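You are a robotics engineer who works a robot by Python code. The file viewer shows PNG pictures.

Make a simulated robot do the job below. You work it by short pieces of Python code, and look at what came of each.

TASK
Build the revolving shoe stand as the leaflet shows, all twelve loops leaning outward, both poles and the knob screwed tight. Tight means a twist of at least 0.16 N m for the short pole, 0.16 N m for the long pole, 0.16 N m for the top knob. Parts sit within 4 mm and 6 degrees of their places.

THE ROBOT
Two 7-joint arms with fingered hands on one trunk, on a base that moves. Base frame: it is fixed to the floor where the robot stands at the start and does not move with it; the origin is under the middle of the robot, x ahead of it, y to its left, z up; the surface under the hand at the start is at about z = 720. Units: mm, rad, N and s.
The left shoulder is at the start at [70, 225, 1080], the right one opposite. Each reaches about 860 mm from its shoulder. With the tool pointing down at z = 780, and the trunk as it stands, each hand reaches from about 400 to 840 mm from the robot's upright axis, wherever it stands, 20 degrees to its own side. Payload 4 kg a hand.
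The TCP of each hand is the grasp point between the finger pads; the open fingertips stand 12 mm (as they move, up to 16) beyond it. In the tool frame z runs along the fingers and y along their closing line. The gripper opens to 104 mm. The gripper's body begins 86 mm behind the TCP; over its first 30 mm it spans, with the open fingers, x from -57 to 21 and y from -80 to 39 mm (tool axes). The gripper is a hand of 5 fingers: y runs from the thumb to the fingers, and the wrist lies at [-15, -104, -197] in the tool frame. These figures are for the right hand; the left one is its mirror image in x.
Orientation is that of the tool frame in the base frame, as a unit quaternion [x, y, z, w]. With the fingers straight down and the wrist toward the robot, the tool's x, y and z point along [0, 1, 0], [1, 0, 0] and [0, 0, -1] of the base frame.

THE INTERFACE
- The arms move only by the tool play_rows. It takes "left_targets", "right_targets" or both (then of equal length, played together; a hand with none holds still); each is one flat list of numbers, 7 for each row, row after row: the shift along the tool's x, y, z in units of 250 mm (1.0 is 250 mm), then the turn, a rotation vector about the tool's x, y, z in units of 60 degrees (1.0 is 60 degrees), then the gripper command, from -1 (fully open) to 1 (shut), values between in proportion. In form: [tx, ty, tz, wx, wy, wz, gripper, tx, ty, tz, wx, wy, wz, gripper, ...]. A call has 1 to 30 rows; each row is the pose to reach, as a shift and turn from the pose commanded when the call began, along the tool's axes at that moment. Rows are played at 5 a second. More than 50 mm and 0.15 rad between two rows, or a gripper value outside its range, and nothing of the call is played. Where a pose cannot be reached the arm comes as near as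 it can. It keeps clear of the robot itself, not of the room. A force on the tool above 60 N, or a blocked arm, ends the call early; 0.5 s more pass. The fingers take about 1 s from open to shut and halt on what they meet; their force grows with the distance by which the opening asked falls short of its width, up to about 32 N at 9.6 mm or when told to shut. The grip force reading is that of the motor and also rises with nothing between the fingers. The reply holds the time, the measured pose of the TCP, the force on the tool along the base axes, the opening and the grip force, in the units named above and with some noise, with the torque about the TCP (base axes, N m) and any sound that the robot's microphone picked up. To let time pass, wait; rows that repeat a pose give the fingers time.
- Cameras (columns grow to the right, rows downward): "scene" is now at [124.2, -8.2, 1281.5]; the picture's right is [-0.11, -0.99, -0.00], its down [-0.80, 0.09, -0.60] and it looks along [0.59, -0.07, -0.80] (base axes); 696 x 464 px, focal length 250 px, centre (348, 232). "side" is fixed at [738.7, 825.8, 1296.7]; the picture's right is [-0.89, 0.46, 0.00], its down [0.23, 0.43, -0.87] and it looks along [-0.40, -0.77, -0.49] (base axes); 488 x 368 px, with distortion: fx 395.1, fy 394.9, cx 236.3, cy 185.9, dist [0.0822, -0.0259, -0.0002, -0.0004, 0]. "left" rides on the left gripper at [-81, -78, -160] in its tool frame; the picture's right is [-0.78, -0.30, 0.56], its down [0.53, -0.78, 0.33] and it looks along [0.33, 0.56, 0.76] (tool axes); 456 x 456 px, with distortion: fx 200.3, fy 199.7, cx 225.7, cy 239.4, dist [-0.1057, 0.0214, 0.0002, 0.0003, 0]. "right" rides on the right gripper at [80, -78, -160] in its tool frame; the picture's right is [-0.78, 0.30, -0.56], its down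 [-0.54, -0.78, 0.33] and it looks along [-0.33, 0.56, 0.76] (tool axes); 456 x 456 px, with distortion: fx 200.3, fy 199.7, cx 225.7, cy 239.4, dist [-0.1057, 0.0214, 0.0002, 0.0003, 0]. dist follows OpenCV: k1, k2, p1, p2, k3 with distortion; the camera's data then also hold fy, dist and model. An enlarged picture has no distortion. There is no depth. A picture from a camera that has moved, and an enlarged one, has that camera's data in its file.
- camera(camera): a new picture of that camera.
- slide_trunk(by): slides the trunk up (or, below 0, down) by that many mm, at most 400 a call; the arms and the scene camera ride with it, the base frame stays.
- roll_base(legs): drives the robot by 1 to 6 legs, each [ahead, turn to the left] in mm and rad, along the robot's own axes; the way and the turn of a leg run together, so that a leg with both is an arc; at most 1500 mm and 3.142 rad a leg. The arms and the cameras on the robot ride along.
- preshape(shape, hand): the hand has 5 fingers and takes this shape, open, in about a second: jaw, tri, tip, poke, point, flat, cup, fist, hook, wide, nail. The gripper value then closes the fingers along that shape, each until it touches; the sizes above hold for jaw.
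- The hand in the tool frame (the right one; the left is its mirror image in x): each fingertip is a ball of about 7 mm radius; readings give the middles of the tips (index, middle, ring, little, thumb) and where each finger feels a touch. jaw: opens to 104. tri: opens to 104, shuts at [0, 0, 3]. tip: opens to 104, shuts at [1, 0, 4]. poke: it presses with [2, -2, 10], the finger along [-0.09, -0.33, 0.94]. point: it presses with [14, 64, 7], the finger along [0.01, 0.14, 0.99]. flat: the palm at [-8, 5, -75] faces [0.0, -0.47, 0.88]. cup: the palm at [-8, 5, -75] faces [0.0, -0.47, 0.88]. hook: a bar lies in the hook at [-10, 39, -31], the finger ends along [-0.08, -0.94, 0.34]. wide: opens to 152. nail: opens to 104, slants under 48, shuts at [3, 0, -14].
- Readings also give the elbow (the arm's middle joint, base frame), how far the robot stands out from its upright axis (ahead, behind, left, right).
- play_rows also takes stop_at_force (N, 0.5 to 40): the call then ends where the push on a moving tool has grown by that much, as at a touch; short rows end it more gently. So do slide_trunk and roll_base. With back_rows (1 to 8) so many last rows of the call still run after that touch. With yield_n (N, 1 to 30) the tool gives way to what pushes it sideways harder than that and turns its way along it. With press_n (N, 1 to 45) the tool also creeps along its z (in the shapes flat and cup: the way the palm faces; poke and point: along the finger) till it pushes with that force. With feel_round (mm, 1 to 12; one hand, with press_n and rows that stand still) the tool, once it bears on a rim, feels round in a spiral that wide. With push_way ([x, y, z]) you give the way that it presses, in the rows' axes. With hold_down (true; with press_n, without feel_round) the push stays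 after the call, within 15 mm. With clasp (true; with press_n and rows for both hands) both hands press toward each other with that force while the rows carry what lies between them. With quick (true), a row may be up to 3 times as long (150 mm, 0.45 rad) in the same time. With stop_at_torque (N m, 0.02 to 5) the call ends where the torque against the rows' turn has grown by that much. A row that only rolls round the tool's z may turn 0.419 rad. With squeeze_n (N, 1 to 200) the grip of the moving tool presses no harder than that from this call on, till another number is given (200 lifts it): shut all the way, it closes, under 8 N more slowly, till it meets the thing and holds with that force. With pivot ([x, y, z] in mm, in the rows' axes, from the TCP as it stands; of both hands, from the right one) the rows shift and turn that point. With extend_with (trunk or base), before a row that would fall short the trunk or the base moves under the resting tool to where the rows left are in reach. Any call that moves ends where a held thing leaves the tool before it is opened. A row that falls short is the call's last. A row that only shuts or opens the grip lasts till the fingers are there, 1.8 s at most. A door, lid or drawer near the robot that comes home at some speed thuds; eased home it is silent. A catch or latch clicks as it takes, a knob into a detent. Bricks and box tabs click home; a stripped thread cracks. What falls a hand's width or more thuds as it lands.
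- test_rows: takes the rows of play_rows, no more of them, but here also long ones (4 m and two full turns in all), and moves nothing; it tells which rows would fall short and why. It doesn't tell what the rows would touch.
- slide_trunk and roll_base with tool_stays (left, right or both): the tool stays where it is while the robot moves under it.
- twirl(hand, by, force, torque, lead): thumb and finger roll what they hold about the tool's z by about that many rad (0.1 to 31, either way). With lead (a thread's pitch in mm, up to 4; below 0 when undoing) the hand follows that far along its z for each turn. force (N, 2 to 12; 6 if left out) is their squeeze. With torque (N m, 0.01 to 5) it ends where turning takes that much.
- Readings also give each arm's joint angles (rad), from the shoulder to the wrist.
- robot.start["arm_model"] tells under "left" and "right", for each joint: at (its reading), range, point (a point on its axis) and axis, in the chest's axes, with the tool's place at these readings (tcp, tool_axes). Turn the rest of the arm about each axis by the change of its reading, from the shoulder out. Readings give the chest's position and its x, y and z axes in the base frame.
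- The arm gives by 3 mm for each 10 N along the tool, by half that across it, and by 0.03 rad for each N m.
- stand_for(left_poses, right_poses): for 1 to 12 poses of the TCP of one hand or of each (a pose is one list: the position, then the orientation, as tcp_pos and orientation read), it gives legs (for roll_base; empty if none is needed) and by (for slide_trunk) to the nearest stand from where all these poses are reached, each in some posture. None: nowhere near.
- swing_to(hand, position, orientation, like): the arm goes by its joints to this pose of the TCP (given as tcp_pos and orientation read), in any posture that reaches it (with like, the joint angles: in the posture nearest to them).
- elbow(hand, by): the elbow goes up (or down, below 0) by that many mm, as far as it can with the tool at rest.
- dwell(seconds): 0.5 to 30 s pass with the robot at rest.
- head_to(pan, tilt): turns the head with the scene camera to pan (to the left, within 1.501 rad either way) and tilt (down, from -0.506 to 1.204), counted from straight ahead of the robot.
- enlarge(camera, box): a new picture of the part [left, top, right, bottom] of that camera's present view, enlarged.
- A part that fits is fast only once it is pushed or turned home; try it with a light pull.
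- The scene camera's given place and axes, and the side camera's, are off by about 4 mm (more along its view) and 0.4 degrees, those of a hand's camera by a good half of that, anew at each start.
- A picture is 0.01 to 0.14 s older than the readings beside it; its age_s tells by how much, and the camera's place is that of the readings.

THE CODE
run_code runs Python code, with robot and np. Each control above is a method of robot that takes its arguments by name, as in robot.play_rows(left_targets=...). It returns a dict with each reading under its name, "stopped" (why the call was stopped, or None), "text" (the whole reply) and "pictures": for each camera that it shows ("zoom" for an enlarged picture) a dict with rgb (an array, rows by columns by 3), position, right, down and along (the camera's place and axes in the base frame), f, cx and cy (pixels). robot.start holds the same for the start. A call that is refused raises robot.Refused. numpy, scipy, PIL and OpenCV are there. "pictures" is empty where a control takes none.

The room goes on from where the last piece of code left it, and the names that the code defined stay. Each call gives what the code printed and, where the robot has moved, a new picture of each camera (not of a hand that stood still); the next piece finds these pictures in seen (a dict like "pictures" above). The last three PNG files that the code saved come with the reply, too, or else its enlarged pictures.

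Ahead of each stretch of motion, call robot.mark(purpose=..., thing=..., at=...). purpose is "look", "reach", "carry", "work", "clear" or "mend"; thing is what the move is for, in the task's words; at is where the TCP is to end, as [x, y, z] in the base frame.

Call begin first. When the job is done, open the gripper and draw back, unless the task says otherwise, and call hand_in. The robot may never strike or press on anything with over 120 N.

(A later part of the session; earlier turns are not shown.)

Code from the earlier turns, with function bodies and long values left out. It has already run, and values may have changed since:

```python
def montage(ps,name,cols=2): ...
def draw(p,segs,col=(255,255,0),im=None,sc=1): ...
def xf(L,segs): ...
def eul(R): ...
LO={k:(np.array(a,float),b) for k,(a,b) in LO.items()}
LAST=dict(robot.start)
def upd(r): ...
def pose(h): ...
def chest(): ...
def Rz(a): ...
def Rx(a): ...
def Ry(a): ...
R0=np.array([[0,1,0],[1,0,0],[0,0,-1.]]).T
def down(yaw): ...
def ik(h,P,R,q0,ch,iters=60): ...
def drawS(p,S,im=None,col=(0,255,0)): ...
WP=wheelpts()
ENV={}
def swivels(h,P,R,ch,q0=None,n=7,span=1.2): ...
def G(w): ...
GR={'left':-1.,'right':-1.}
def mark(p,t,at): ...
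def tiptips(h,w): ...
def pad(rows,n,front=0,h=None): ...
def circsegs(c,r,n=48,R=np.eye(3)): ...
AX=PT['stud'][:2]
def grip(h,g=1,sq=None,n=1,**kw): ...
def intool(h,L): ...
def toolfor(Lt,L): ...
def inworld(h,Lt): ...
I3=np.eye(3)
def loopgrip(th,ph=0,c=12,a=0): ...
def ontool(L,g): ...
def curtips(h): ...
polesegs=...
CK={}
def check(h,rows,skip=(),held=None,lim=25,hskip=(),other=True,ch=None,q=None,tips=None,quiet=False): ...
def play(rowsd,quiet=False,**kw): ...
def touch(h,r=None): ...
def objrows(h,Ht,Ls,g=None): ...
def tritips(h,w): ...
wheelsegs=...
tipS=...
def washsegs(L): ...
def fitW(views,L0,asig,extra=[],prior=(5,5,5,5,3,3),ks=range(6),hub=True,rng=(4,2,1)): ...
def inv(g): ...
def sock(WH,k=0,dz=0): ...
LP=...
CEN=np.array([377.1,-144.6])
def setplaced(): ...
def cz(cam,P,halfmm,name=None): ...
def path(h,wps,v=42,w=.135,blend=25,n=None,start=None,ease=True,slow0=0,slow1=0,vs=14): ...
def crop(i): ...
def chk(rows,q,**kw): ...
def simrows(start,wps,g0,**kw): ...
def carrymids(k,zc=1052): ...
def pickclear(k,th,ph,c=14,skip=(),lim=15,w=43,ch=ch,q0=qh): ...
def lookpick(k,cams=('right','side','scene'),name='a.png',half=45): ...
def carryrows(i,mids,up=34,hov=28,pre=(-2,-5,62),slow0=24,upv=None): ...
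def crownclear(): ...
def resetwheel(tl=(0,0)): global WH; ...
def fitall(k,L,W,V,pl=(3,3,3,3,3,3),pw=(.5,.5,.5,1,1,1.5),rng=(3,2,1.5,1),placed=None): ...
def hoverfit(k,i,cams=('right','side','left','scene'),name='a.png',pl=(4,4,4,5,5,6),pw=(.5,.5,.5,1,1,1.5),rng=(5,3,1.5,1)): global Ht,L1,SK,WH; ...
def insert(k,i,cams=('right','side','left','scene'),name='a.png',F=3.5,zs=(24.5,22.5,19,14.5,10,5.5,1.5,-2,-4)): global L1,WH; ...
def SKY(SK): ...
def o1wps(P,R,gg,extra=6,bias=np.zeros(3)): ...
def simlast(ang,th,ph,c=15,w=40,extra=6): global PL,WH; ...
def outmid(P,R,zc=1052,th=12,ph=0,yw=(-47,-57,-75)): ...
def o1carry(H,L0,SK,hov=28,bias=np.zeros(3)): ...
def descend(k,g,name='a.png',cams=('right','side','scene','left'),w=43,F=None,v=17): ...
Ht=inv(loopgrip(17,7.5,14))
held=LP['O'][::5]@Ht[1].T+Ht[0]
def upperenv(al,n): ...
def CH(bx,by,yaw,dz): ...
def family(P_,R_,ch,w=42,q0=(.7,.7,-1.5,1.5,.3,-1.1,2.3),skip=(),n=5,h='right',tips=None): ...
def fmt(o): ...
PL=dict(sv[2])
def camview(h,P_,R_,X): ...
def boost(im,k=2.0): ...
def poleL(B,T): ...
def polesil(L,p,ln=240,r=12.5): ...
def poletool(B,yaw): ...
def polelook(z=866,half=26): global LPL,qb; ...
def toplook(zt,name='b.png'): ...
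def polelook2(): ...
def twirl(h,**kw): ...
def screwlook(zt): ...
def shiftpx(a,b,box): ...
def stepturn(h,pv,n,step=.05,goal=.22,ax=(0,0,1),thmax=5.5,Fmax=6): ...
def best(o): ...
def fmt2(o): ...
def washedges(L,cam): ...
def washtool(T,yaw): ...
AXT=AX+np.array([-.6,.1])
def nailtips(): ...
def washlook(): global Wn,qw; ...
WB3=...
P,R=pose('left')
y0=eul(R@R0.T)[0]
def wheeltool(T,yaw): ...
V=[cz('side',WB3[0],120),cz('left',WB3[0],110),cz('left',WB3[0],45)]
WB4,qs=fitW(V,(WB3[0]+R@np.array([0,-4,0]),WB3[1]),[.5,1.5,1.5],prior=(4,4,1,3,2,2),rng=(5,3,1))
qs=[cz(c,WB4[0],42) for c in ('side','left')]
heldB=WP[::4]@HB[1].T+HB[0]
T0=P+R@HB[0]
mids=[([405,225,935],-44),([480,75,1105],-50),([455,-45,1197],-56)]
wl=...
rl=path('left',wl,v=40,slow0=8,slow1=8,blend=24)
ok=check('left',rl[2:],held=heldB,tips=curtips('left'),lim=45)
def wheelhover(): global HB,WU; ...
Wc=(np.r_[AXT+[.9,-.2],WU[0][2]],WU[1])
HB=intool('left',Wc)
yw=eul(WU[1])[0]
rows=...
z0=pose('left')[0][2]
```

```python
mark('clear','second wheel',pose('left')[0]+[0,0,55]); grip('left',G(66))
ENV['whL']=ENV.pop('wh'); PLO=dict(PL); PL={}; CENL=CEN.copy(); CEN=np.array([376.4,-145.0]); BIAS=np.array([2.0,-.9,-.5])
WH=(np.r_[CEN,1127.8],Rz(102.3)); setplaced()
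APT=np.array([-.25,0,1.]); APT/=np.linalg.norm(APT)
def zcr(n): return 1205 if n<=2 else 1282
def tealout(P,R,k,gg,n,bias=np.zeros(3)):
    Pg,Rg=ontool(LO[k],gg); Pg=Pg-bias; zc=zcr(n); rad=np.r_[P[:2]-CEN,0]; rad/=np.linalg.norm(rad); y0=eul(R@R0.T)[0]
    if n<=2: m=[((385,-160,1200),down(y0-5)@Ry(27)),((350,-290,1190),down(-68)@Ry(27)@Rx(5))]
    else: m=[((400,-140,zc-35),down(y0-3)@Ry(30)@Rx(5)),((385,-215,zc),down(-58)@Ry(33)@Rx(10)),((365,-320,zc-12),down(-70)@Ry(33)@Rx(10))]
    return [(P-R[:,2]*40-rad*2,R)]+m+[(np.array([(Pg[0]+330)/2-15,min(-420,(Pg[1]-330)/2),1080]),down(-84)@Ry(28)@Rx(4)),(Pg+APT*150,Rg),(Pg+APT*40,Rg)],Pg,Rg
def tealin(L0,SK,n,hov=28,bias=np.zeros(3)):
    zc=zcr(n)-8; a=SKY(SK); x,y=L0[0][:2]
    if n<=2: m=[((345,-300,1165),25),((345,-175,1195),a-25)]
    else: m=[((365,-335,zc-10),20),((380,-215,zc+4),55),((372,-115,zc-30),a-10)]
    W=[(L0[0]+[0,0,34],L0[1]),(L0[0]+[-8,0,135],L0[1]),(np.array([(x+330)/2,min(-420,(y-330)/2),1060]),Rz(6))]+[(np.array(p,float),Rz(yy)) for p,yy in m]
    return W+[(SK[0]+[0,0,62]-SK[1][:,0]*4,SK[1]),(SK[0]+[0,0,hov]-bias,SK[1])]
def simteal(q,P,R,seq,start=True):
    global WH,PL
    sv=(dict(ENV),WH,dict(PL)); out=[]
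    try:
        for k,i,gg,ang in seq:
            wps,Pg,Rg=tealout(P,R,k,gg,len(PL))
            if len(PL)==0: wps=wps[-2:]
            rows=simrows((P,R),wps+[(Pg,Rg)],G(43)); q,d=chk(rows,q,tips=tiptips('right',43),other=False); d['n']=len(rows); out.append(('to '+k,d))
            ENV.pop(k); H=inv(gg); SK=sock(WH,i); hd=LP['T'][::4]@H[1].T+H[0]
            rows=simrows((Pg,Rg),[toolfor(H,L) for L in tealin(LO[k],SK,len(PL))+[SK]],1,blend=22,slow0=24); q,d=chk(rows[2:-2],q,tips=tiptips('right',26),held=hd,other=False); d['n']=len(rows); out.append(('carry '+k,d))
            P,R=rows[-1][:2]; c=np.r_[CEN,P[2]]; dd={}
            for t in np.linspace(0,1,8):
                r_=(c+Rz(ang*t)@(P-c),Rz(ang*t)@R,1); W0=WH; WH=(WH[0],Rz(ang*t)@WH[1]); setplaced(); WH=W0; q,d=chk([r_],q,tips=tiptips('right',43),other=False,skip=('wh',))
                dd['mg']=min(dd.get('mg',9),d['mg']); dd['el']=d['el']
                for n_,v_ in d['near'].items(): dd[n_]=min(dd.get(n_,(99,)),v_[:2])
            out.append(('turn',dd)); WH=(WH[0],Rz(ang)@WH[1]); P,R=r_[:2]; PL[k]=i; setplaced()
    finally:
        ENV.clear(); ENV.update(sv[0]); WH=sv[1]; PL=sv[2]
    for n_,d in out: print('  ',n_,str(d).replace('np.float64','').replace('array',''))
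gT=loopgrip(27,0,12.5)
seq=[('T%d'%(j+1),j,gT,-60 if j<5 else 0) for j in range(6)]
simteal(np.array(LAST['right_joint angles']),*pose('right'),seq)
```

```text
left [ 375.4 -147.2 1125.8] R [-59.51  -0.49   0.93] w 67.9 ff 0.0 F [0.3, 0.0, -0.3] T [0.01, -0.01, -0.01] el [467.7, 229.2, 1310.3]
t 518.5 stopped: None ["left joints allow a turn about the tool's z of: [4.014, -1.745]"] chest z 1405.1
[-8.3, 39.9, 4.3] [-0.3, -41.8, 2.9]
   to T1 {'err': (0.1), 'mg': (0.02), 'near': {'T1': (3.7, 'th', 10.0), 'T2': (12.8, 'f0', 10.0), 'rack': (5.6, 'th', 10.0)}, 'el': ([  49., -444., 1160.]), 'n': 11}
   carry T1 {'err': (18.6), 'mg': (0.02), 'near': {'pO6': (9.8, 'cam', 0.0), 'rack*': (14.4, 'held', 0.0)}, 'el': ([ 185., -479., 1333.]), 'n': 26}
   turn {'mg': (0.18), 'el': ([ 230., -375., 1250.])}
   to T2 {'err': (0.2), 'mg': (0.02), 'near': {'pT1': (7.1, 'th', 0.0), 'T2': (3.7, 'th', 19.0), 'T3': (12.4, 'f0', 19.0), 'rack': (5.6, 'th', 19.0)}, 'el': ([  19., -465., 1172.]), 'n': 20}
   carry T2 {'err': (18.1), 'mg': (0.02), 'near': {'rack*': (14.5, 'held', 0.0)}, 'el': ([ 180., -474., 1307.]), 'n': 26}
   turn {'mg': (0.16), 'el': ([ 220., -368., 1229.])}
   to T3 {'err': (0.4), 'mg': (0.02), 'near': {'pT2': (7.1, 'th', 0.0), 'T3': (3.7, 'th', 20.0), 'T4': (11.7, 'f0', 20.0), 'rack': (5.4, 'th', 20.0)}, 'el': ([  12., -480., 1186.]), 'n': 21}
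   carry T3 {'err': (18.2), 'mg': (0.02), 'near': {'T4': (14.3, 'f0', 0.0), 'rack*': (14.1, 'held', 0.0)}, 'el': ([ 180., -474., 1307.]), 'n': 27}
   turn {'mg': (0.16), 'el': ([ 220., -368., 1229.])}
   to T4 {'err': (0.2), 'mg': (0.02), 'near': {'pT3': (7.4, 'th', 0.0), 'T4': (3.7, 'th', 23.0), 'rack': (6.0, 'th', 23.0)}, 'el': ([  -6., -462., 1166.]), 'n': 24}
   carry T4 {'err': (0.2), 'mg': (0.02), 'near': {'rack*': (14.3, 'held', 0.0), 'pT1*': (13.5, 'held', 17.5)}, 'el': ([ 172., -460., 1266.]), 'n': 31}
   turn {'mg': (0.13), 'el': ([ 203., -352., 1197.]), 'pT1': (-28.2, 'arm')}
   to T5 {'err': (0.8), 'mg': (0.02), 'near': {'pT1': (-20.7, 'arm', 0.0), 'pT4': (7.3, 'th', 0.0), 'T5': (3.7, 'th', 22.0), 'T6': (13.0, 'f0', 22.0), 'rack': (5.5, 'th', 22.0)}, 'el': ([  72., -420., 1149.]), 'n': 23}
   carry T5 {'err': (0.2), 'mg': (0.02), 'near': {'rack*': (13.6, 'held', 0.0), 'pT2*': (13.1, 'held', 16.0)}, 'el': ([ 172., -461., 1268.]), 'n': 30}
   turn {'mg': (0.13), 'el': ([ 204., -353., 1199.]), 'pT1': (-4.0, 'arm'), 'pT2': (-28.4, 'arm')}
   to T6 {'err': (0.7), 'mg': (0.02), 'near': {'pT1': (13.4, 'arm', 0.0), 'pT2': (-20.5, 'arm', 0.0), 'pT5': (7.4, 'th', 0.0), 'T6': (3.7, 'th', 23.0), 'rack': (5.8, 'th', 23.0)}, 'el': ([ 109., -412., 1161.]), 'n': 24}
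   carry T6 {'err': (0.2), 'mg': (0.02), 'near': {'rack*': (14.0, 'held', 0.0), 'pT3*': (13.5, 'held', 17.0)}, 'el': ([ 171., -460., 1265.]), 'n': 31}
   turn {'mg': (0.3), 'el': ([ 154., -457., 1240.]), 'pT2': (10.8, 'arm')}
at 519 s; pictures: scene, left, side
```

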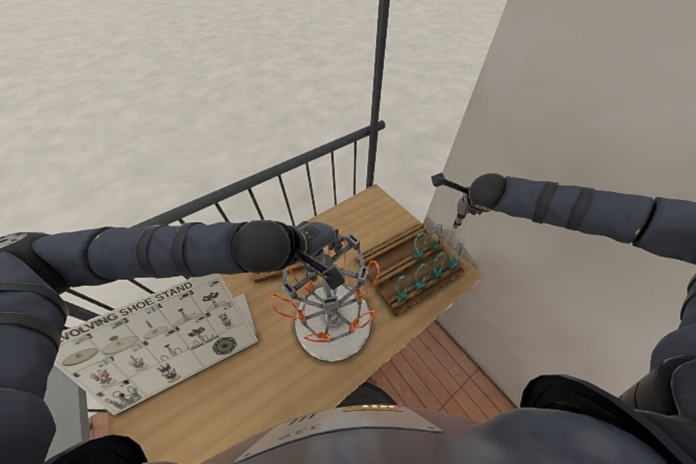

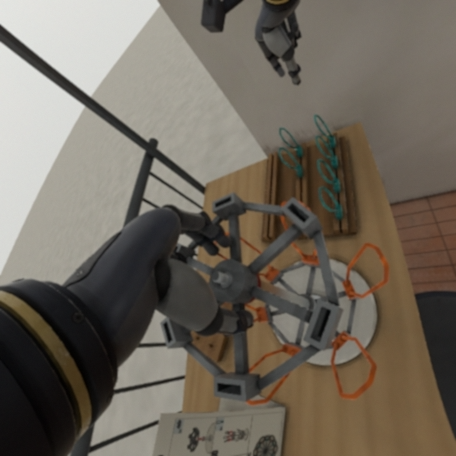

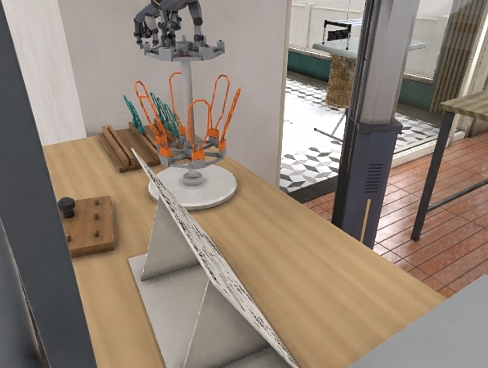

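```python
def trace(rows,q,ch=None,every=2):
    ch=ch or chest()
    for i,r_ in enumerate(rows):
        q,e,er,pts=ik('right',r_[0],r_[1],q,ch)
        if i%every==0 or i==len(rows)-1: print('  ',i,np.round(r_[0]),'yaw',round(eul(r_[1]@R0.T)[0]),'q',np.round(q,2),'el',np.round(pts[3]),'e',round(e,1))
    return q
q=np.array(LAST['right_joint angles']); print(q); P,R=pose('right')
wps,Pg,Rg=tealout(P,R,'T1',gT,0); rows=simrows((P,R),wps[-2:]+[(Pg,Rg)],G(43)); q=trace(rows,q)
H=inv(gT); SK=sock(WH,0); rows=simrows((Pg,Rg),[toolfor(H,L) for L in tealin(LO['T1'],SK,0)+[SK]],1,blend=22,slow0=24); q=trace(rows,q)
```

```text
[ 1.24  1.11 -1.64  1.83  0.64 -1.2   1.61]
   0 [ 343. -543. 1041.] yaw -61 q [ 1.2   1.11 -1.64  1.88  0.59 -1.22  1.73] el [  -3. -559. 1344.] e 0.0
   2 [ 318. -486. 1000.] yaw -71 q [ 1.03  1.08 -1.67  2.01  0.34 -1.31  2.18] el [  -6. -552. 1315.] e 0.0
   4 [ 292. -426.  956.] yaw -82 q [ 0.83  0.98 -1.7   2.06  0.09 -1.47  2.6 ] el [   2. -534. 1268.] e 0.0
   6 [ 280. -383.  899.] yaw -89 q [ 0.67  0.82 -1.73  1.94 -0.08 -1.54  2.89] el [  16. -502. 1215.] e 0.0
   8 [ 299. -383.  823.] yaw -90 q [ 0.61  0.67 -1.74  1.62 -0.12 -1.38  2.95] el [  37. -469. 1181.] e 0.0
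   10 [ 310. -383.  779.] yaw -90 q [ 0.57  0.57 -1.73  1.4  -0.14 -1.27  2.98] el [  49. -444. 1160.] e 0.0
   0 [ 310. -383.  786.] yaw -89 q [ 0.57  0.58 -1.73  1.43 -0.13 -1.28  2.97] el [  48. -447. 1163.] e 0.0
   2 [ 310. -383.  813.] yaw -89 q [ 0.6   0.63 -1.72  1.55 -0.11 -1.35  2.94] el [  43. -461. 1175.] e 0.0
   4 [ 305. -383.  876.] yaw -89 q [ 0.66  0.74 -1.7   1.81 -0.07 -1.48  2.88] el [  32. -488. 1201.] e 0.0
   6 [ 307. -393.  958.] yaw -88 q [ 0.77  0.88 -1.66  2.06  0.02 -1.58  2.76] el [  19. -518. 1241.] e 0.0
   8 [ 315. -412. 1038.] yaw -85 q [ 0.9   1.01 -1.59  2.24  0.17 -1.6   2.62] el [   4. -541. 1285.] e 0.0
   10 [ 326. -386. 1106.] yaw -78 q [ 1.03  1.02 -1.52  2.39  0.31 -1.67  2.48] el [  15. -548. 1308.] e 0.0
   12 [ 339. -325. 1160.] yaw -69 q [ 1.14  0.89 -1.46  2.48  0.45 -1.79  2.39] el [  62. -540. 1314.] e 0.0
   14 [ 344. -277. 1186.] yaw -55 q [ 1.21  0.84 -1.43  2.49  0.53 -1.71  2.25] el [  81. -537. 1324.] e 13.7
   16 [ 345. -241. 1195.] yaw -40 q [ 1.24  0.86 -1.43  2.49  0.59 -1.53  2.06] el [  80. -539. 1333.] e 18.4
   18 [ 345. -205. 1204.] yaw -24 q [ 1.28  0.85 -1.42  2.49  0.7  -1.34  1.86] el [  85. -539. 1341.] e 8.5
   20 [ 347. -161. 1210.] yaw -9 q [ 1.32  0.77 -1.43  2.45  0.82 -1.19  1.65] el [ 109. -531. 1346.] e 0.0
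   22 [ 356.  -91. 1207.] yaw 6 q [ 1.34  0.58 -1.46  2.32  0.91 -1.08  1.47] el [ 165. -497. 1343.] e 0.0
   24 [ 358.  -59. 1159.] yaw 12 q [ 1.26  0.49 -1.55  2.23  0.82 -0.99  1.38] el [ 180. -476. 1313.] e 0.0
   25 [ 358.  -59. 1143.] yaw 12 q [ 1.23  0.49 -1.57  2.21  0.77 -0.97  1.38] el [ 177. -475. 1303.] e 0.0
at 519 s; pictures: none, as the robot has not moved
```

```python
sv=dict(ENV); ch=chest()
for n in (3,5):
  for th,ph in ((27,0),(20,0)):
    print('placed',n,'theta',th)
    for al in (60,80,100,120,140,160):
        W=upperenv(al,n); P_,R_=ontool(sock(W,0),loopgrip(th,ph,14))
        o=family(P_,R_,ch,skip=('whU','lp','wh','w2'),n=7,q0=[1.23,.49,-1.57,2.21,.77,-.97,1.38])
        print('  ',al,' '.join('%d:%.2f/%.0f'%(a,m,c[0]) for a,m,c,q in o if -230<a<30))
ENV.clear(); ENV.update(sv)
```

```text
placed 3 theta 27
   60 -191:0.35/10 -146:0.38/13 -97:0.38/20 -45:0.38/20 7:0.38/20
   80 -218:0.31/20 -175:0.31/20 -128:0.31/20 -79:0.31/20 -28:0.31/20 21:0.31/20
   100 -192:0.29/20 -148:0.29/20 -103:0.30/20 -57:0.29/20 -12:0.29/20
   120 -193:0.34/20 -152:0.34/20 -109:0.34/20 -64:0.34/20 -20:0.34/20 21:0.34/20
   140 -202:0.43/20 -162:0.43/20 -121:0.43/20 -79:0.43/20 -37:0.43/20 3:0.43/20
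   160 -208:0.49/20 -170:0.56/20 -131:0.56/20 -91:0.56/20 -52:0.56/20 -13:0.56/20 22:0.56/20
placed 3 theta 20
   60 -214:0.19/3 -173:0.24/3 -127:0.31/14 -77:0.40/22 -24:0.43/22 28:0.43/22
   80 -205:0.33/22 -161:0.33/22 -112:0.33/22 -61:0.33/22 -8:0.33/22
   100 -227:0.29/22 -186:0.29/22 -140:0.29/22 -92:0.29/22 -43:0.29/22 6:0.29/22
   120 -195:0.30/22 -152:0.30/22 -107:0.30/22 -61:0.30/22 -14:0.30/22 29:0.30/22
   140 -199:0.36/22 -158:0.36/22 -115:0.36/22 -71:0.36/22 -27:0.36/22 18:0.36/22
   160 -195:0.47/22 -156:0.47/22 -115:0.47/22 -74:0.47/22 -33:0.47/22 6:0.47/22
placed 5 theta 27
   60 -191:0.35/-1 -146:0.38/9 -97:0.38/20 -45:0.38/20 7:0.38/20
   80 -218:0.31/-6 -175:0.31/3 -128:0.31/12 -79:0.31/20 -28:0.31/20 21:0.31/20
   100 -192:0.29/6 -148:0.29/14 -103:0.30/19 -57:0.29/20 -12:0.29/20
   120 -193:0.34/16 -152:0.34/19 -109:0.34/20 -64:0.34/20 -20:0.34/20 21:0.34/20
   140 -202:0.43/20 -162:0.43/20 -121:0.43/20 -79:0.43/20 -37:0.43/20 3:0.43/20
   160 -208:0.49/20 -170:0.56/20 -131:0.56/20 -91:0.56/20 -52:0.56/20 -13:0.56/20 22:0.56/20
placed 5 theta 20
   60 -214:0.19/-9 -173:0.24/3 -127:0.31/14 -77:0.40/20 -24:0.43/20 28:0.43/20
   80 -205:0.33/-6 -161:0.33/6 -112:0.33/20 -61:0.33/20 -8:0.33/20
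   100 -227:0.29/3 -186:0.29/11 -140:0.29/20 -92:0.29/20 -43:0.29/20 6:0.29/20
   120 -195:0.30/20 -152:0.30/20 -107:0.30/20 -61:0.30/20 -14:0.30/20 29:0.30/20
   140 -199:0.36/20 -158:0.36/20 -115:0.36/20 -71:0.36/20 -27:0.36/20 18:0.36/20
   160 -195:0.47/20 -156:0.47/20 -115:0.47/20 -74:0.47/20 -33:0.47/20 6:0.47/20
at 519 s; pictures: none, as the robot has not moved
```

```python
def zcr(n): return 1200 if n<=1 else 1280
def tealout(P,R,k,gg,n,bias=np.zeros(3)):
    Pg,Rg=ontool(LO[k],gg); Pg=Pg-bias; zc=zcr(n); rad=np.r_[P[:2]-CEN,0]; rad/=np.linalg.norm(rad); y0=eul(R@R0.T)[0]
    if n<=1: m=[((400,-160,1205),down(y0-8)@Ry(27)),((420,-310,1190),down(-25)@Ry(27)@Rx(3))]
    else: m=[((385,-130,zc-35),down(y0-3)@Ry(28)@Rx(3)),((415,-215,zc+4),down(y0-14)@Ry(30)@Rx(6)),((430,-330,zc-10),down(-22)@Ry(30)@Rx(6))]
    return [(P-R[:,2]*40-rad*2,R)]+m+[(np.array([(Pg[0]+430)/2-10,min(-440,(Pg[1]-340)/2),1085]),down(-58)@Ry(28)@Rx(3)),(Pg+APT*150+[14,-6,0],Rz(4)@Rg),(Pg+APT*40,Rg)],Pg,Rg
def tealin(L0,SK,n,hov=28,bias=np.zeros(3)):
    zc=zcr(n)-8; a=SKY(SK); x,y=L0[0][:2]
    if n<=1: m=[((420,-330,1165),a*.55),((385,-180,1200),a*.86)]
    else: m=[((425,-345,zc-12),92),((395,-225,zc+6),128),((335,-145,zc-25),a-10)]
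    W=[(L0[0]+[0,0,34],L0[1]),(L0[0]+[2,-6,135],Rz(4)@L0[1]),(np.array([(x+430)/2-5,min(-440,(y-340)/2),1065]),Rz(38 if a>130 else 28))]+[(np.array(p,float),Rz(yy)) for p,yy in m]
    return W+[(SK[0]+[0,0,62]-SK[1][:,0]*4,SK[1]),(SK[0]+[0,0,hov]-bias,SK[1])]
seq=[('T1',0,gT,0)]+[('T%d'%(j+1),j,gT,-60 if j<5 else 0) for j in range(1,6)]
P,R=pose('right'); qn=np.array(LAST['right_joint angles'])
for q,e,er,pts in [o for o in swivels('right',P,R,chest(),n=4) if o[3][3][2]<1355][::2]:
    print('start elbow',np.round(pts[3])); simteal(q,P,R,seq)
```

```text
start elbow [ -25. -525. 1248.]
   to T1 {'err': (0.1), 'mg': (0.47), 'near': {'T1': (3.7, 'th', 10.0), 'T2': (12.8, 'f0', 10.0), 'rack': (5.6, 'th', 10.0)}, 'el': ([ -48., -369., 1104.]), 'n': 11}
   carry T1 {'err': (0.2), 'mg': (0.24), 'near': {'T2': (14.7, 'f0', 0.0), 'pO6': (10.0, 'cam', 0.0), 'rack*': (13.2, 'held', 0.0)}, 'el': ([ 158., -430., 1212.]), 'n': 24}
   turn {'mg': (0.3), 'el': ([ 135., -429., 1191.])}
   to T2 {'err': (0.2), 'mg': (0.28), 'near': {'pT1': (7.2, 'th', 0.0), 'T2': (3.7, 'th', 20.0), 'T3': (12.4, 'f0', 20.0), 'rack': (5.6, 'th', 20.0)}, 'el': ([ -52., -395., 1117.]), 'n': 21}
   carry T2 {'err': (0.3), 'mg': (0.39), 'near': {'T3': (14.4, 'f0', 0.0), 'rack*': (14.0, 'held', 0.0)}, 'el': ([ 160., -459., 1250.]), 'n': 29}
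   turn {'mg': (0.3), 'el': ([ 135., -429., 1191.])}
   to T3 {'err': (0.2), 'mg': (0.28), 'near': {'pT2': (7.3, 'th', 0.0), 'T3': (3.7, 'th', 23.0), 'T4': (11.7, 'f0', 23.0), 'rack': (5.4, 'th', 23.0)}, 'el': ([ -44., -414., 1128.]), 'n': 24}
   carry T3 {'err': (0.0), 'mg': (0.38), 'near': {'T4': (13.6, 'f0', 0.0), 'rack*': (13.9, 'held', 0.0)}, 'el': ([ 159., -452., 1238.]), 'n': 30}
   turn {'mg': (0.3), 'el': ([ 129., -419., 1179.])}
   to T4 {'err': (0.0), 'mg': (0.28), 'near': {'pT3': (7.4, 'th', 0.0), 'T4': (3.7, 'th', 24.0), 'rack': (6.0, 'th', 24.0)}, 'el': ([ -23., -409., 1124.]), 'n': 25}
   carry T4 {'err': (0.1), 'mg': (0.43), 'near': {'rack*': (13.8, 'held', 0.0)}, 'el': ([ 158., -442., 1225.]), 'n': 31}
   turn {'mg': (0.3), 'el': ([ 123., -406., 1165.])}
   to T5 {'err': (0.0), 'mg': (0.28), 'near': {'pT4': (7.5, 'th', 0.0), 'T5': (3.7, 'th', 22.0), 'T6': (13.0, 'f0', 22.0), 'rack': (5.5, 'th', 22.0)}, 'el': ([  54., -369., 1114.]), 'n': 23}
   carry T5 {'err': (0.1), 'mg': (0.38), 'near': {'T6': (14.9, 'f0', 0.0), 'rack*': (13.8, 'held', 0.0), 'pT1*': (8.6, 'held', 18.0)}, 'el': ([ 157., -432., 1213.]), 'n': 30}
   turn {'mg': (0.3), 'el': ([ 117., -393., 1153.]), 'pT1': (-2.8, 'arm')}
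   to T6 {'err': (0.1), 'mg': (0.28), 'near': {'pT1': (8.8, 'arm', 0.0), 'pT5': (7.2, 'th', 0.0), 'T6': (3.7, 'th', 24.0), 'rack': (5.8, 'th', 24.0)}, 'el': ([ 107., -383., 1141.]), 'n': 25}
   carry T6 {'err': (0.0), 'mg': (0.3), 'near': {'rack*': (14.9, 'held', 0.0), 'pT2*': (9.6, 'held', 18.0)}, 'el': ([ 156., -416., 1197.]), 'n': 30}
   turn {'mg': (0.37), 'el': ([ 133., -414., 1178.])}
start elbow [ -16. -549. 1303.]
   to T1 {'err': (0.1), 'mg': (0.25), 'near': {'T1': (3.7, 'th', 10.0), 'T2': (12.8, 'f0', 10.0), 'rack': (5.6, 'th', 10.0)}, 'el': ([  -2., -419., 1132.]), 'n': 11}
   carry T1 {'err': (0.2), 'mg': (0.24), 'near': {'T2': (14.7, 'f0', 0.0), 'pO6': (10.0, 'cam', 0.0), 'rack*': (13.2, 'held', 0.0)}, 'el': ([ 174., -466., 1280.]), 'n': 24}
   turn {'mg': (0.3), 'el': ([ 160., -463., 1254.])}
   to T2 {'err': (0.1), 'mg': (0.27), 'near': {'pT1': (7.2, 'th', 0.0), 'T2': (3.7, 'th', 20.0), 'T3': (12.4, 'f0', 20.0), 'rack': (5.6, 'th', 20.0)}, 'el': ([ -10., -448., 1153.]), 'n': 21}
   carry T2 {'err': (0.2), 'mg': (0.32), 'near': {'T3': (14.4, 'f0', 0.0), 'rack*': (14.0, 'held', 0.0)}, 'el': ([ 166., -486., 1308.]), 'n': 29}
   turn {'mg': (0.3), 'el': ([ 162., -465., 1259.])}
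   to T3 {'err': (0.2), 'mg': (0.28), 'near': {'pT2': (7.3, 'th', 0.0), 'T3': (3.7, 'th', 23.0), 'T4': (11.7, 'f0', 23.0), 'rack': (5.4, 'th', 23.0)}, 'el': ([  -6., -468., 1172.]), 'n': 24}
   carry T3 {'err': (0.0), 'mg': (0.34), 'near': {'T4': (13.6, 'f0', 0.0), 'rack*': (13.9, 'held', 0.0)}, 'el': ([ 166., -484., 1304.]), 'n': 30}
   turn {'mg': (0.3), 'el': ([ 160., -463., 1255.])}
   to T4 {'err': (0.3), 'mg': (0.28), 'near': {'pT3': (7.4, 'th', 0.0), 'T4': (3.7, 'th', 24.0), 'rack': (6.0, 'th', 24.0)}, 'el': ([   2., -471., 1175.]), 'n': 25}
   carry T4 {'err': (0.1), 'mg': (0.45), 'near': {'rack*': (13.8, 'held', 0.0)}, 'el': ([ 165., -483., 1299.]), 'n': 31}
   turn {'mg': (0.3), 'el': ([ 158., -461., 1249.])}
   to T5 {'err': (0.0), 'mg': (0.28), 'near': {'pT4': (7.5, 'th', 0.0), 'T5': (3.7, 'th', 22.0), 'T6': (13.0, 'f0', 22.0), 'rack': (5.5, 'th', 22.0)}, 'el': ([  74., -422., 1152.]), 'n': 23}
   carry T5 {'err': (0.1), 'mg': (0.49), 'near': {'T6': (14.9, 'f0', 0.0), 'rack*': (13.8, 'held', 0.0), 'pT1*': (8.6, 'held', 18.0)}, 'el': ([ 165., -481., 1294.]), 'n': 30}
   turn {'mg': (0.3), 'el': ([ 155., -458., 1243.]), 'pT1': (11.2, 'arm')}
   to T6 {'err': (0.1), 'mg': (0.28), 'near': {'pT5': (7.2, 'th', 0.0), 'T6': (3.7, 'th', 24.0), 'rack': (5.8, 'th', 24.0)}, 'el': ([ 109., -412., 1161.]), 'n': 25}
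   carry T6 {'err': (0.1), 'mg': (0.55), 'near': {'rack*': (14.9, 'held', 0.0), 'pT2*': (9.6, 'held', 18.0)}, 'el': ([ 164., -477., 1286.]), 'n': 30}
   turn {'mg': (0.58), 'el': ([ 152., -475., 1264.])}
start elbow [  -1. -560. 1350.]
   to T1 {'err': (0.1), 'mg': (0.02), 'near': {'T1': (3.7, 'th', 10.0), 'T2': (12.8, 'f0', 10.0), 'rack': (5.6, 'th', 10.0)}, 'el': ([  47., -443., 1159.]), 'n': 11}
   carry T1 {'err': (0.2), 'mg': (0.07), 'near': {'T2': (14.7, 'f0', 0.0), 'pO6': (10.0, 'cam', 0.0), 'rack*': (13.2, 'held', 0.0)}, 'el': ([ 190., -482., 1362.]), 'n': 24}
   turn {'mg': (0.3), 'el': ([ 186., -478., 1330.])}
   to T2 {'err': (0.1), 'mg': (0.03), 'near': {'pT1': (7.2, 'th', 0.0), 'T2': (3.7, 'th', 20.0), 'T3': (12.4, 'f0', 20.0), 'rack': (5.6, 'th', 20.0)}, 'el': ([  37., -471., 1183.]), 'n': 21}
   carry T2 {'err': (0.2), 'mg': (0.08), 'near': {'T3': (14.4, 'f0', 0.0), 'rack*': (14.0, 'held', 0.0)}, 'el': ([ 174., -496., 1376.]), 'n': 29}
   turn {'mg': (0.3), 'el': ([ 190., -478., 1344.])}
   to T3 {'err': (0.1), 'mg': (0.02), 'near': {'pT2': (7.3, 'th', 0.0), 'T3': (3.7, 'th', 23.0), 'T4': (11.7, 'f0', 23.0), 'rack': (5.4, 'th', 23.0)}, 'el': ([  38., -489., 1203.]), 'n': 24}
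   carry T3 {'err': (0.2), 'mg': (0.07), 'near': {'T4': (13.6, 'f0', 0.0), 'rack*': (13.9, 'held', 0.0)}, 'el': ([ 174., -496., 1377.]), 'n': 30}
   turn {'mg': (0.3), 'el': ([ 190., -478., 1346.])}
   to T4 {'err': (0.3), 'mg': (0.03), 'near': {'pT3': (7.4, 'th', 0.0), 'T4': (3.7, 'th', 24.0), 'rack': (6.0, 'th', 24.0)}, 'el': ([  42., -492., 1210.]), 'n': 25}
   carry T4 {'err': (0.3), 'mg': (0.1), 'near': {'rack*': (13.8, 'held', 0.0)}, 'el': ([ 175., -496., 1388.]), 'n': 31}
   turn {'mg': (0.3), 'el': ([ 194., -477., 1359.])}
   to T5 {'err': (0.3), 'mg': (0.15), 'near': {'pT4': (7.5, 'th', 0.0), 'T5': (3.7, 'th', 22.0), 'T6': (13.0, 'f0', 22.0), 'rack': (5.5, 'th', 22.0)}, 'el': ([ 116., -444., 1192.]), 'n': 23}
   carry T5 {'err': (0.3), 'mg': (0.19), 'near': {'T6': (14.9, 'f0', 0.0), 'rack*': (13.8, 'held', 0.0), 'pT1*': (8.6, 'held', 18.0)}, 'el': ([ 177., -496., 1402.]), 'n': 30}
   turn {'mg': (0.3), 'el': ([ 198., -475., 1374.])}
   to T6 {'err': (0.1), 'mg': (0.24), 'near': {'pT5': (7.2, 'th', 0.0), 'T6': (3.7, 'th', 24.0), 'rack': (5.8, 'th', 24.0)}, 'el': ([ 131., -425., 1185.]), 'n': 25}
   carry T6 {'err': (0.2), 'mg': (0.26), 'near': {'rack*': (14.9, 'held', 0.0), 'pT2*': (9.6, 'held', 18.0)}, 'el': ([ 179., -494., 1418.]), 'n': 30}
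   turn {'mg': (0.58), 'el': ([ 182., -491., 1393.])}
at 519 s; pictures: none, as the robot has not moved
```

```python
P,R=pose('left'); PARK_L=(np.array([368,200,1050.]),down(-75))
wl=[(P+[0,0,52],R),((470,10,1175),down(-65)),((455,150,1110),down(-72)),PARK_L]
rl=path('left',wl,slow0=10,vs=22,blend=24); okl=check('left',rl,tips=tritips('left',66)); print(camview('left',*PARK_L,[291,-117,1140]),camview('left',*PARK_L,[357,-57,1140]))
g=gT; Pg,Rg=ontool(LO['T1'],g); Pg=Pg-BIAS
if okl and CK['left']['mg']>.08:
    mark('reach','teal loop',Pg); r=upd(robot.elbow(hand='right',by=-35)); print(LAST['right_elbow'],LAST['right_joint angles'])
    rr=path('right',[(Pg+APT*150+[5,-25,0],Rz(4)@Rg,G(43)),(Pg+APT*40,Rg)]); okr=check('right',rr)
    N=max(len(rl),len(rr)); rr=path('right',[(Pg+APT*150+[5,-25,0],Rz(4)@Rg,G(43)),(Pg+APT*40,Rg)],n=N)
    if okr and CK['right']['mg']>.08 and crownclear()>7:
        r=play({'left':pad(rl,N),'right':rr}); lookpick('T1',cams=('right','side','scene'))
```

```text
left 14 rows; ik err 0.2 joint margin 0.13 j 4 q [ 1.    1.89 -1.82  2.35  1.63 -0.32 -0.75] elbow [ 217.33  499.29 1446.25] 
   {'lp': (22.4, 'th', 0.0), 'wh': (10.6, 'th', 0.0)}
[218.   9. 379. -87. -11.] [179.  62. 331. -74. -12.]
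[-13.4, -553.0, 1319.5] [0.979, 1.098, -1.318, 1.824, 0.59, -1.267, 1.508]
right 10 rows; ik err 0.1 joint margin 0.22 j 7 q [ 0.39  0.66 -1.44  1.59 -0.24 -1.33  2.78] elbow [  -4.72 -447.99 1155.88] 
   {'T1': (10.9, 'f0', 9.0), 'T2': (20.7, 'f0', 8.5), 'pO6': (18.1, 'cam', 9.0)}
left [ 367.1  199.9 1051.1] R [-75.18  -0.11  -0.01] w 68.2 ff 0.1 F [-0.1, -0.4, -0.7] T [0.0, 0.01, 0.0] el [216.9, 497.4, 1449.4]
right [ 298.2 -382.5  819.5] R [-89.14   0.14  27.55] w 41.1 ff 0.1 F [0.8, -0.5, -0.4] T [-0.01, -0.04, -0.02] el [-6.8, -448.2, 1154.1]
t 522.8 stopped: None ["left joints allow a turn about the tool's z of: [3.665, 0.0]", "right joints allow a turn about the tool's z of: [2.269, -3.316]"] chest z 1403.2
at 523 s; pictures: scene, right, left, side, a.png
```

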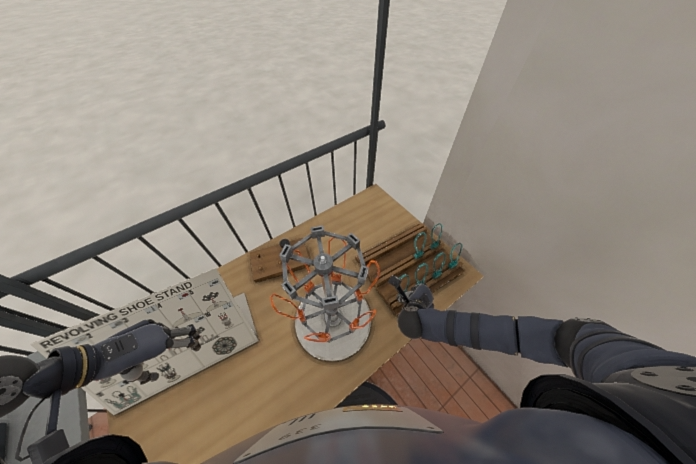

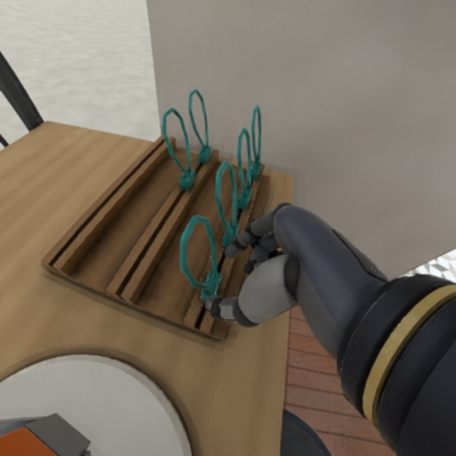

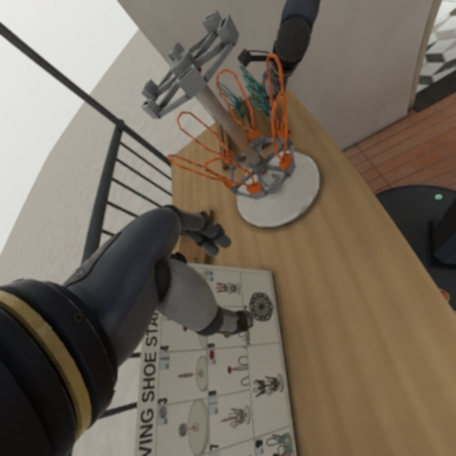

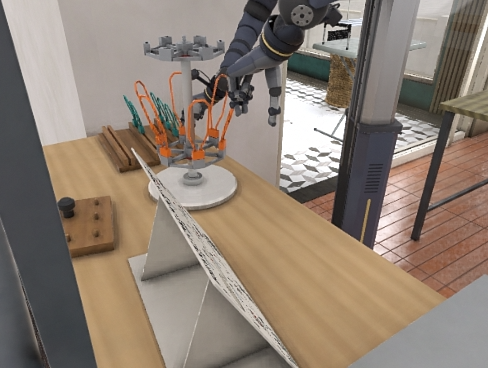

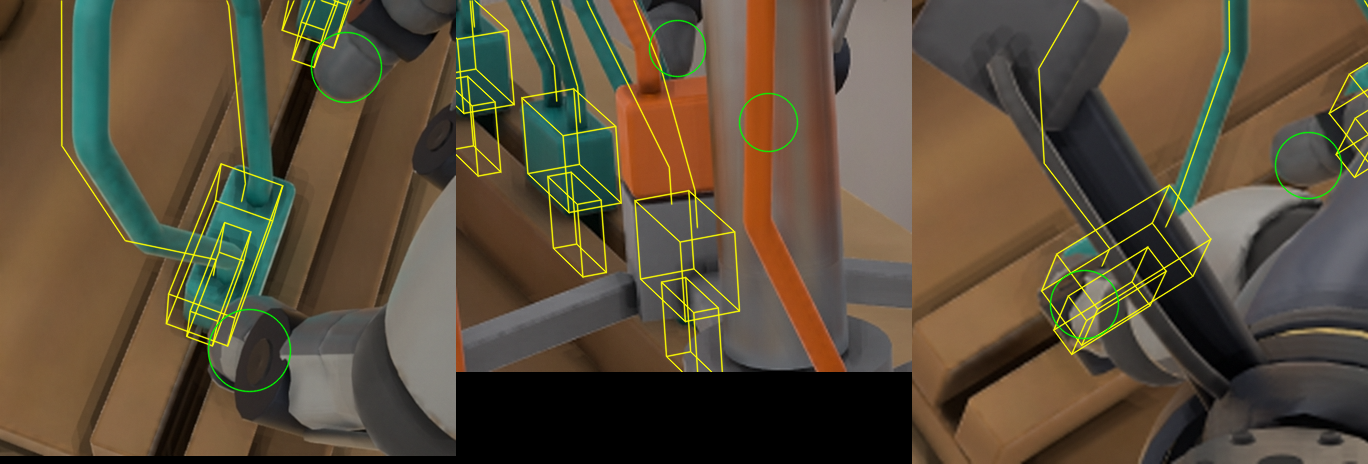

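```python
descend('T1',g,cams=('right','scene','left'))
```

```text
right [ 309.8 -384.2  779.4] R [-89.61  -0.33  27.18] w 41.1 ff 0.0 F [-0.3, -0.3, -0.3] T [0.01, 0.05, 0.0] el [-2.4, -418.2, 1130.0]
t 524.2 stopped: None ["right joints allow a turn about the tool's z of: [2.443, -3.316]"] chest z 1405.9
reading-target [ 1.68 -1.8  -0.39] None
at 524 s; pictures: scene, right, side, a.png
```

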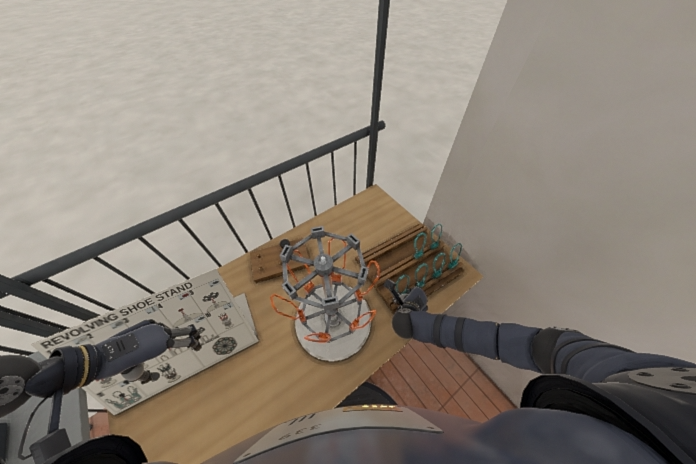

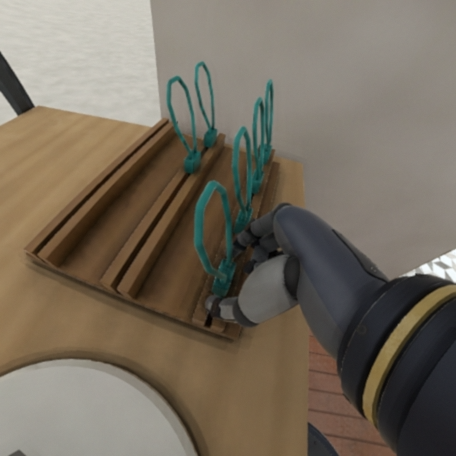

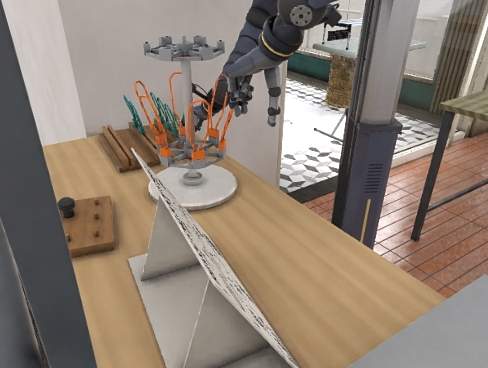

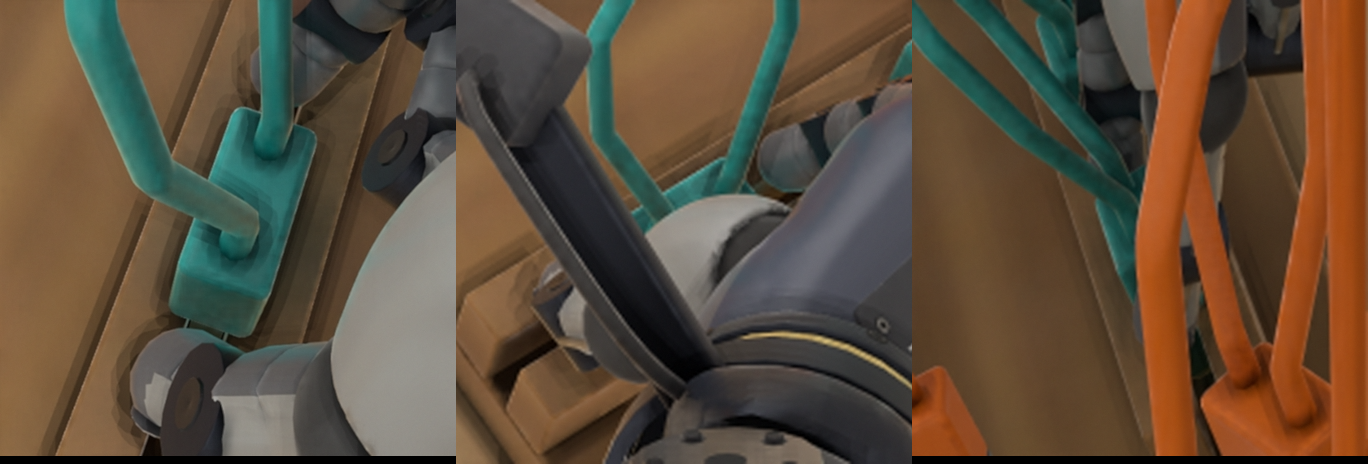

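```python
def closeon(shift=(0,0,0)):
    P,R=pose('right'); d=np.array(shift,float)
    rows=([(P+d,R,GR['right'])] if np.any(d) else [])+[(P+d,R,1.)]*2
    r=play({'right':rows},squeeze_n=18); print(touch('right'))
closeon((-1.7,.5,0))
def tealcarry(k,i,minc=9):
    global Ht,held
    ENV.pop(k,None); Ht=inv(g); Ht=(Ht[0]+Ht[1]@np.array([0,0,-1.5]),Ht[1]); held=LP['T'][::4]@Ht[1].T+Ht[0]
    L0=inworld('right',Ht); SK=sock(WH,i)
    rows=path('right',[toolfor(Ht,L) for L in tealin(L0,SK,len(PL),hov=29,bias=BIAS)],slow0=24,slow1=12,blend=22)
    ok=check('right',rows[2:],held=held,tips=curtips('right'))
    if ok and CK['right']['mg']>.08 and crownclear()>minc:
        mark('carry','teal loop',rows[-1][0]); r=play({'right':rows}); print(touch('right'))
        if not r['stopped']: return True
    print('NOT DONE'); return False
if LAST['right_width']>20:
    V=[cz('side',WH[0],120),cz('scene',WH[0],120),cz('left',WH[0],120)]; W_,qs=fitW(V,WH,[.5,1,1.5],prior=(1,1,.5,4,2,2)); print(W_[0],eul(W_[1])); WH=(WH[0],W_[1]); setplaced()
    if tealcarry('T1',0): hoverfit('T1',0)
```

```text
right [ 305.  -382.2  780. ] R [-89.83  -0.28  27.07] w 22.8 ff 17.6 F [-4.2, 1.0, 0.1] T [0.05, 0.05, -0.11] el [-4.9, -417.4, 1134.1]
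t 526.0 stopped: None ["right joints allow a turn about the tool's z of: [2.443, -3.316]"] chest z 1405.9
[[4.5, 14.1, 4.8], None, None, None, [0.2, -17.4, 2.7]]
edgefit [ 375.87 -146.68 1127.8   102.18    0.01   -0.09] shifts [-0.61  0.91  1.95  0.09 -0.42  0.38] n [115, 120, 105] med 0.13
[ 375.87 -146.68 1127.8 ] [102.18   0.01  -0.09]
right 22 rows; ik err 0.2 joint margin 0.24 j 4 q [ 1.09  0.46 -1.34  2.24  0.84 -1.15  1.25] elbow [ 168.69 -462.73 1270.09] 
   {'T2': (19.6, 'f0', 0.0), 'pO6': (11.4, 'cam', 0.0), 'rack*': (14.0, 'held', 0.0), 'wh*': (9.6, 'held', 21.0)}
right [ 359.5  -58.5 1174.3] R [12.34 -0.03 26.88] w 22.1 ff 17.9 F [0.6, 0.3, -0.3] T [0.01, -0.06, 0.02] el [171.9, -462.1, 1269.4]
t 531.3 stopped: None ["right joints allow a turn about the tool's z of: [1.92, -3.84]"] chest z 1406.1
[[-0.3, 14.3, 4.7], None, None, None, [1.1, -17.4, 2.8]]
  shifts {'left': [-1.0, 1.4], 'right': [2.8, 4.0], 'scene': [0.9, -0.0], 'side': [-1.0, 1.0]} n {'right': [137, 26], 'side': [115, 129], 'left': [105, 126], 'scene': [138, 55]} med 0.53
  dL [-2.17  0.29 -1.35 -0.91  0.33 -1.14] wheel [ 376.36 -145.71 1127.78] [102.15  -0.04  -0.02]
tab tip in socket frame [-0.3  -0.62  7.43] rot [ 0.51  0.98 -0.95]
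at 531 s; pictures: scene, right, side, a.png
```

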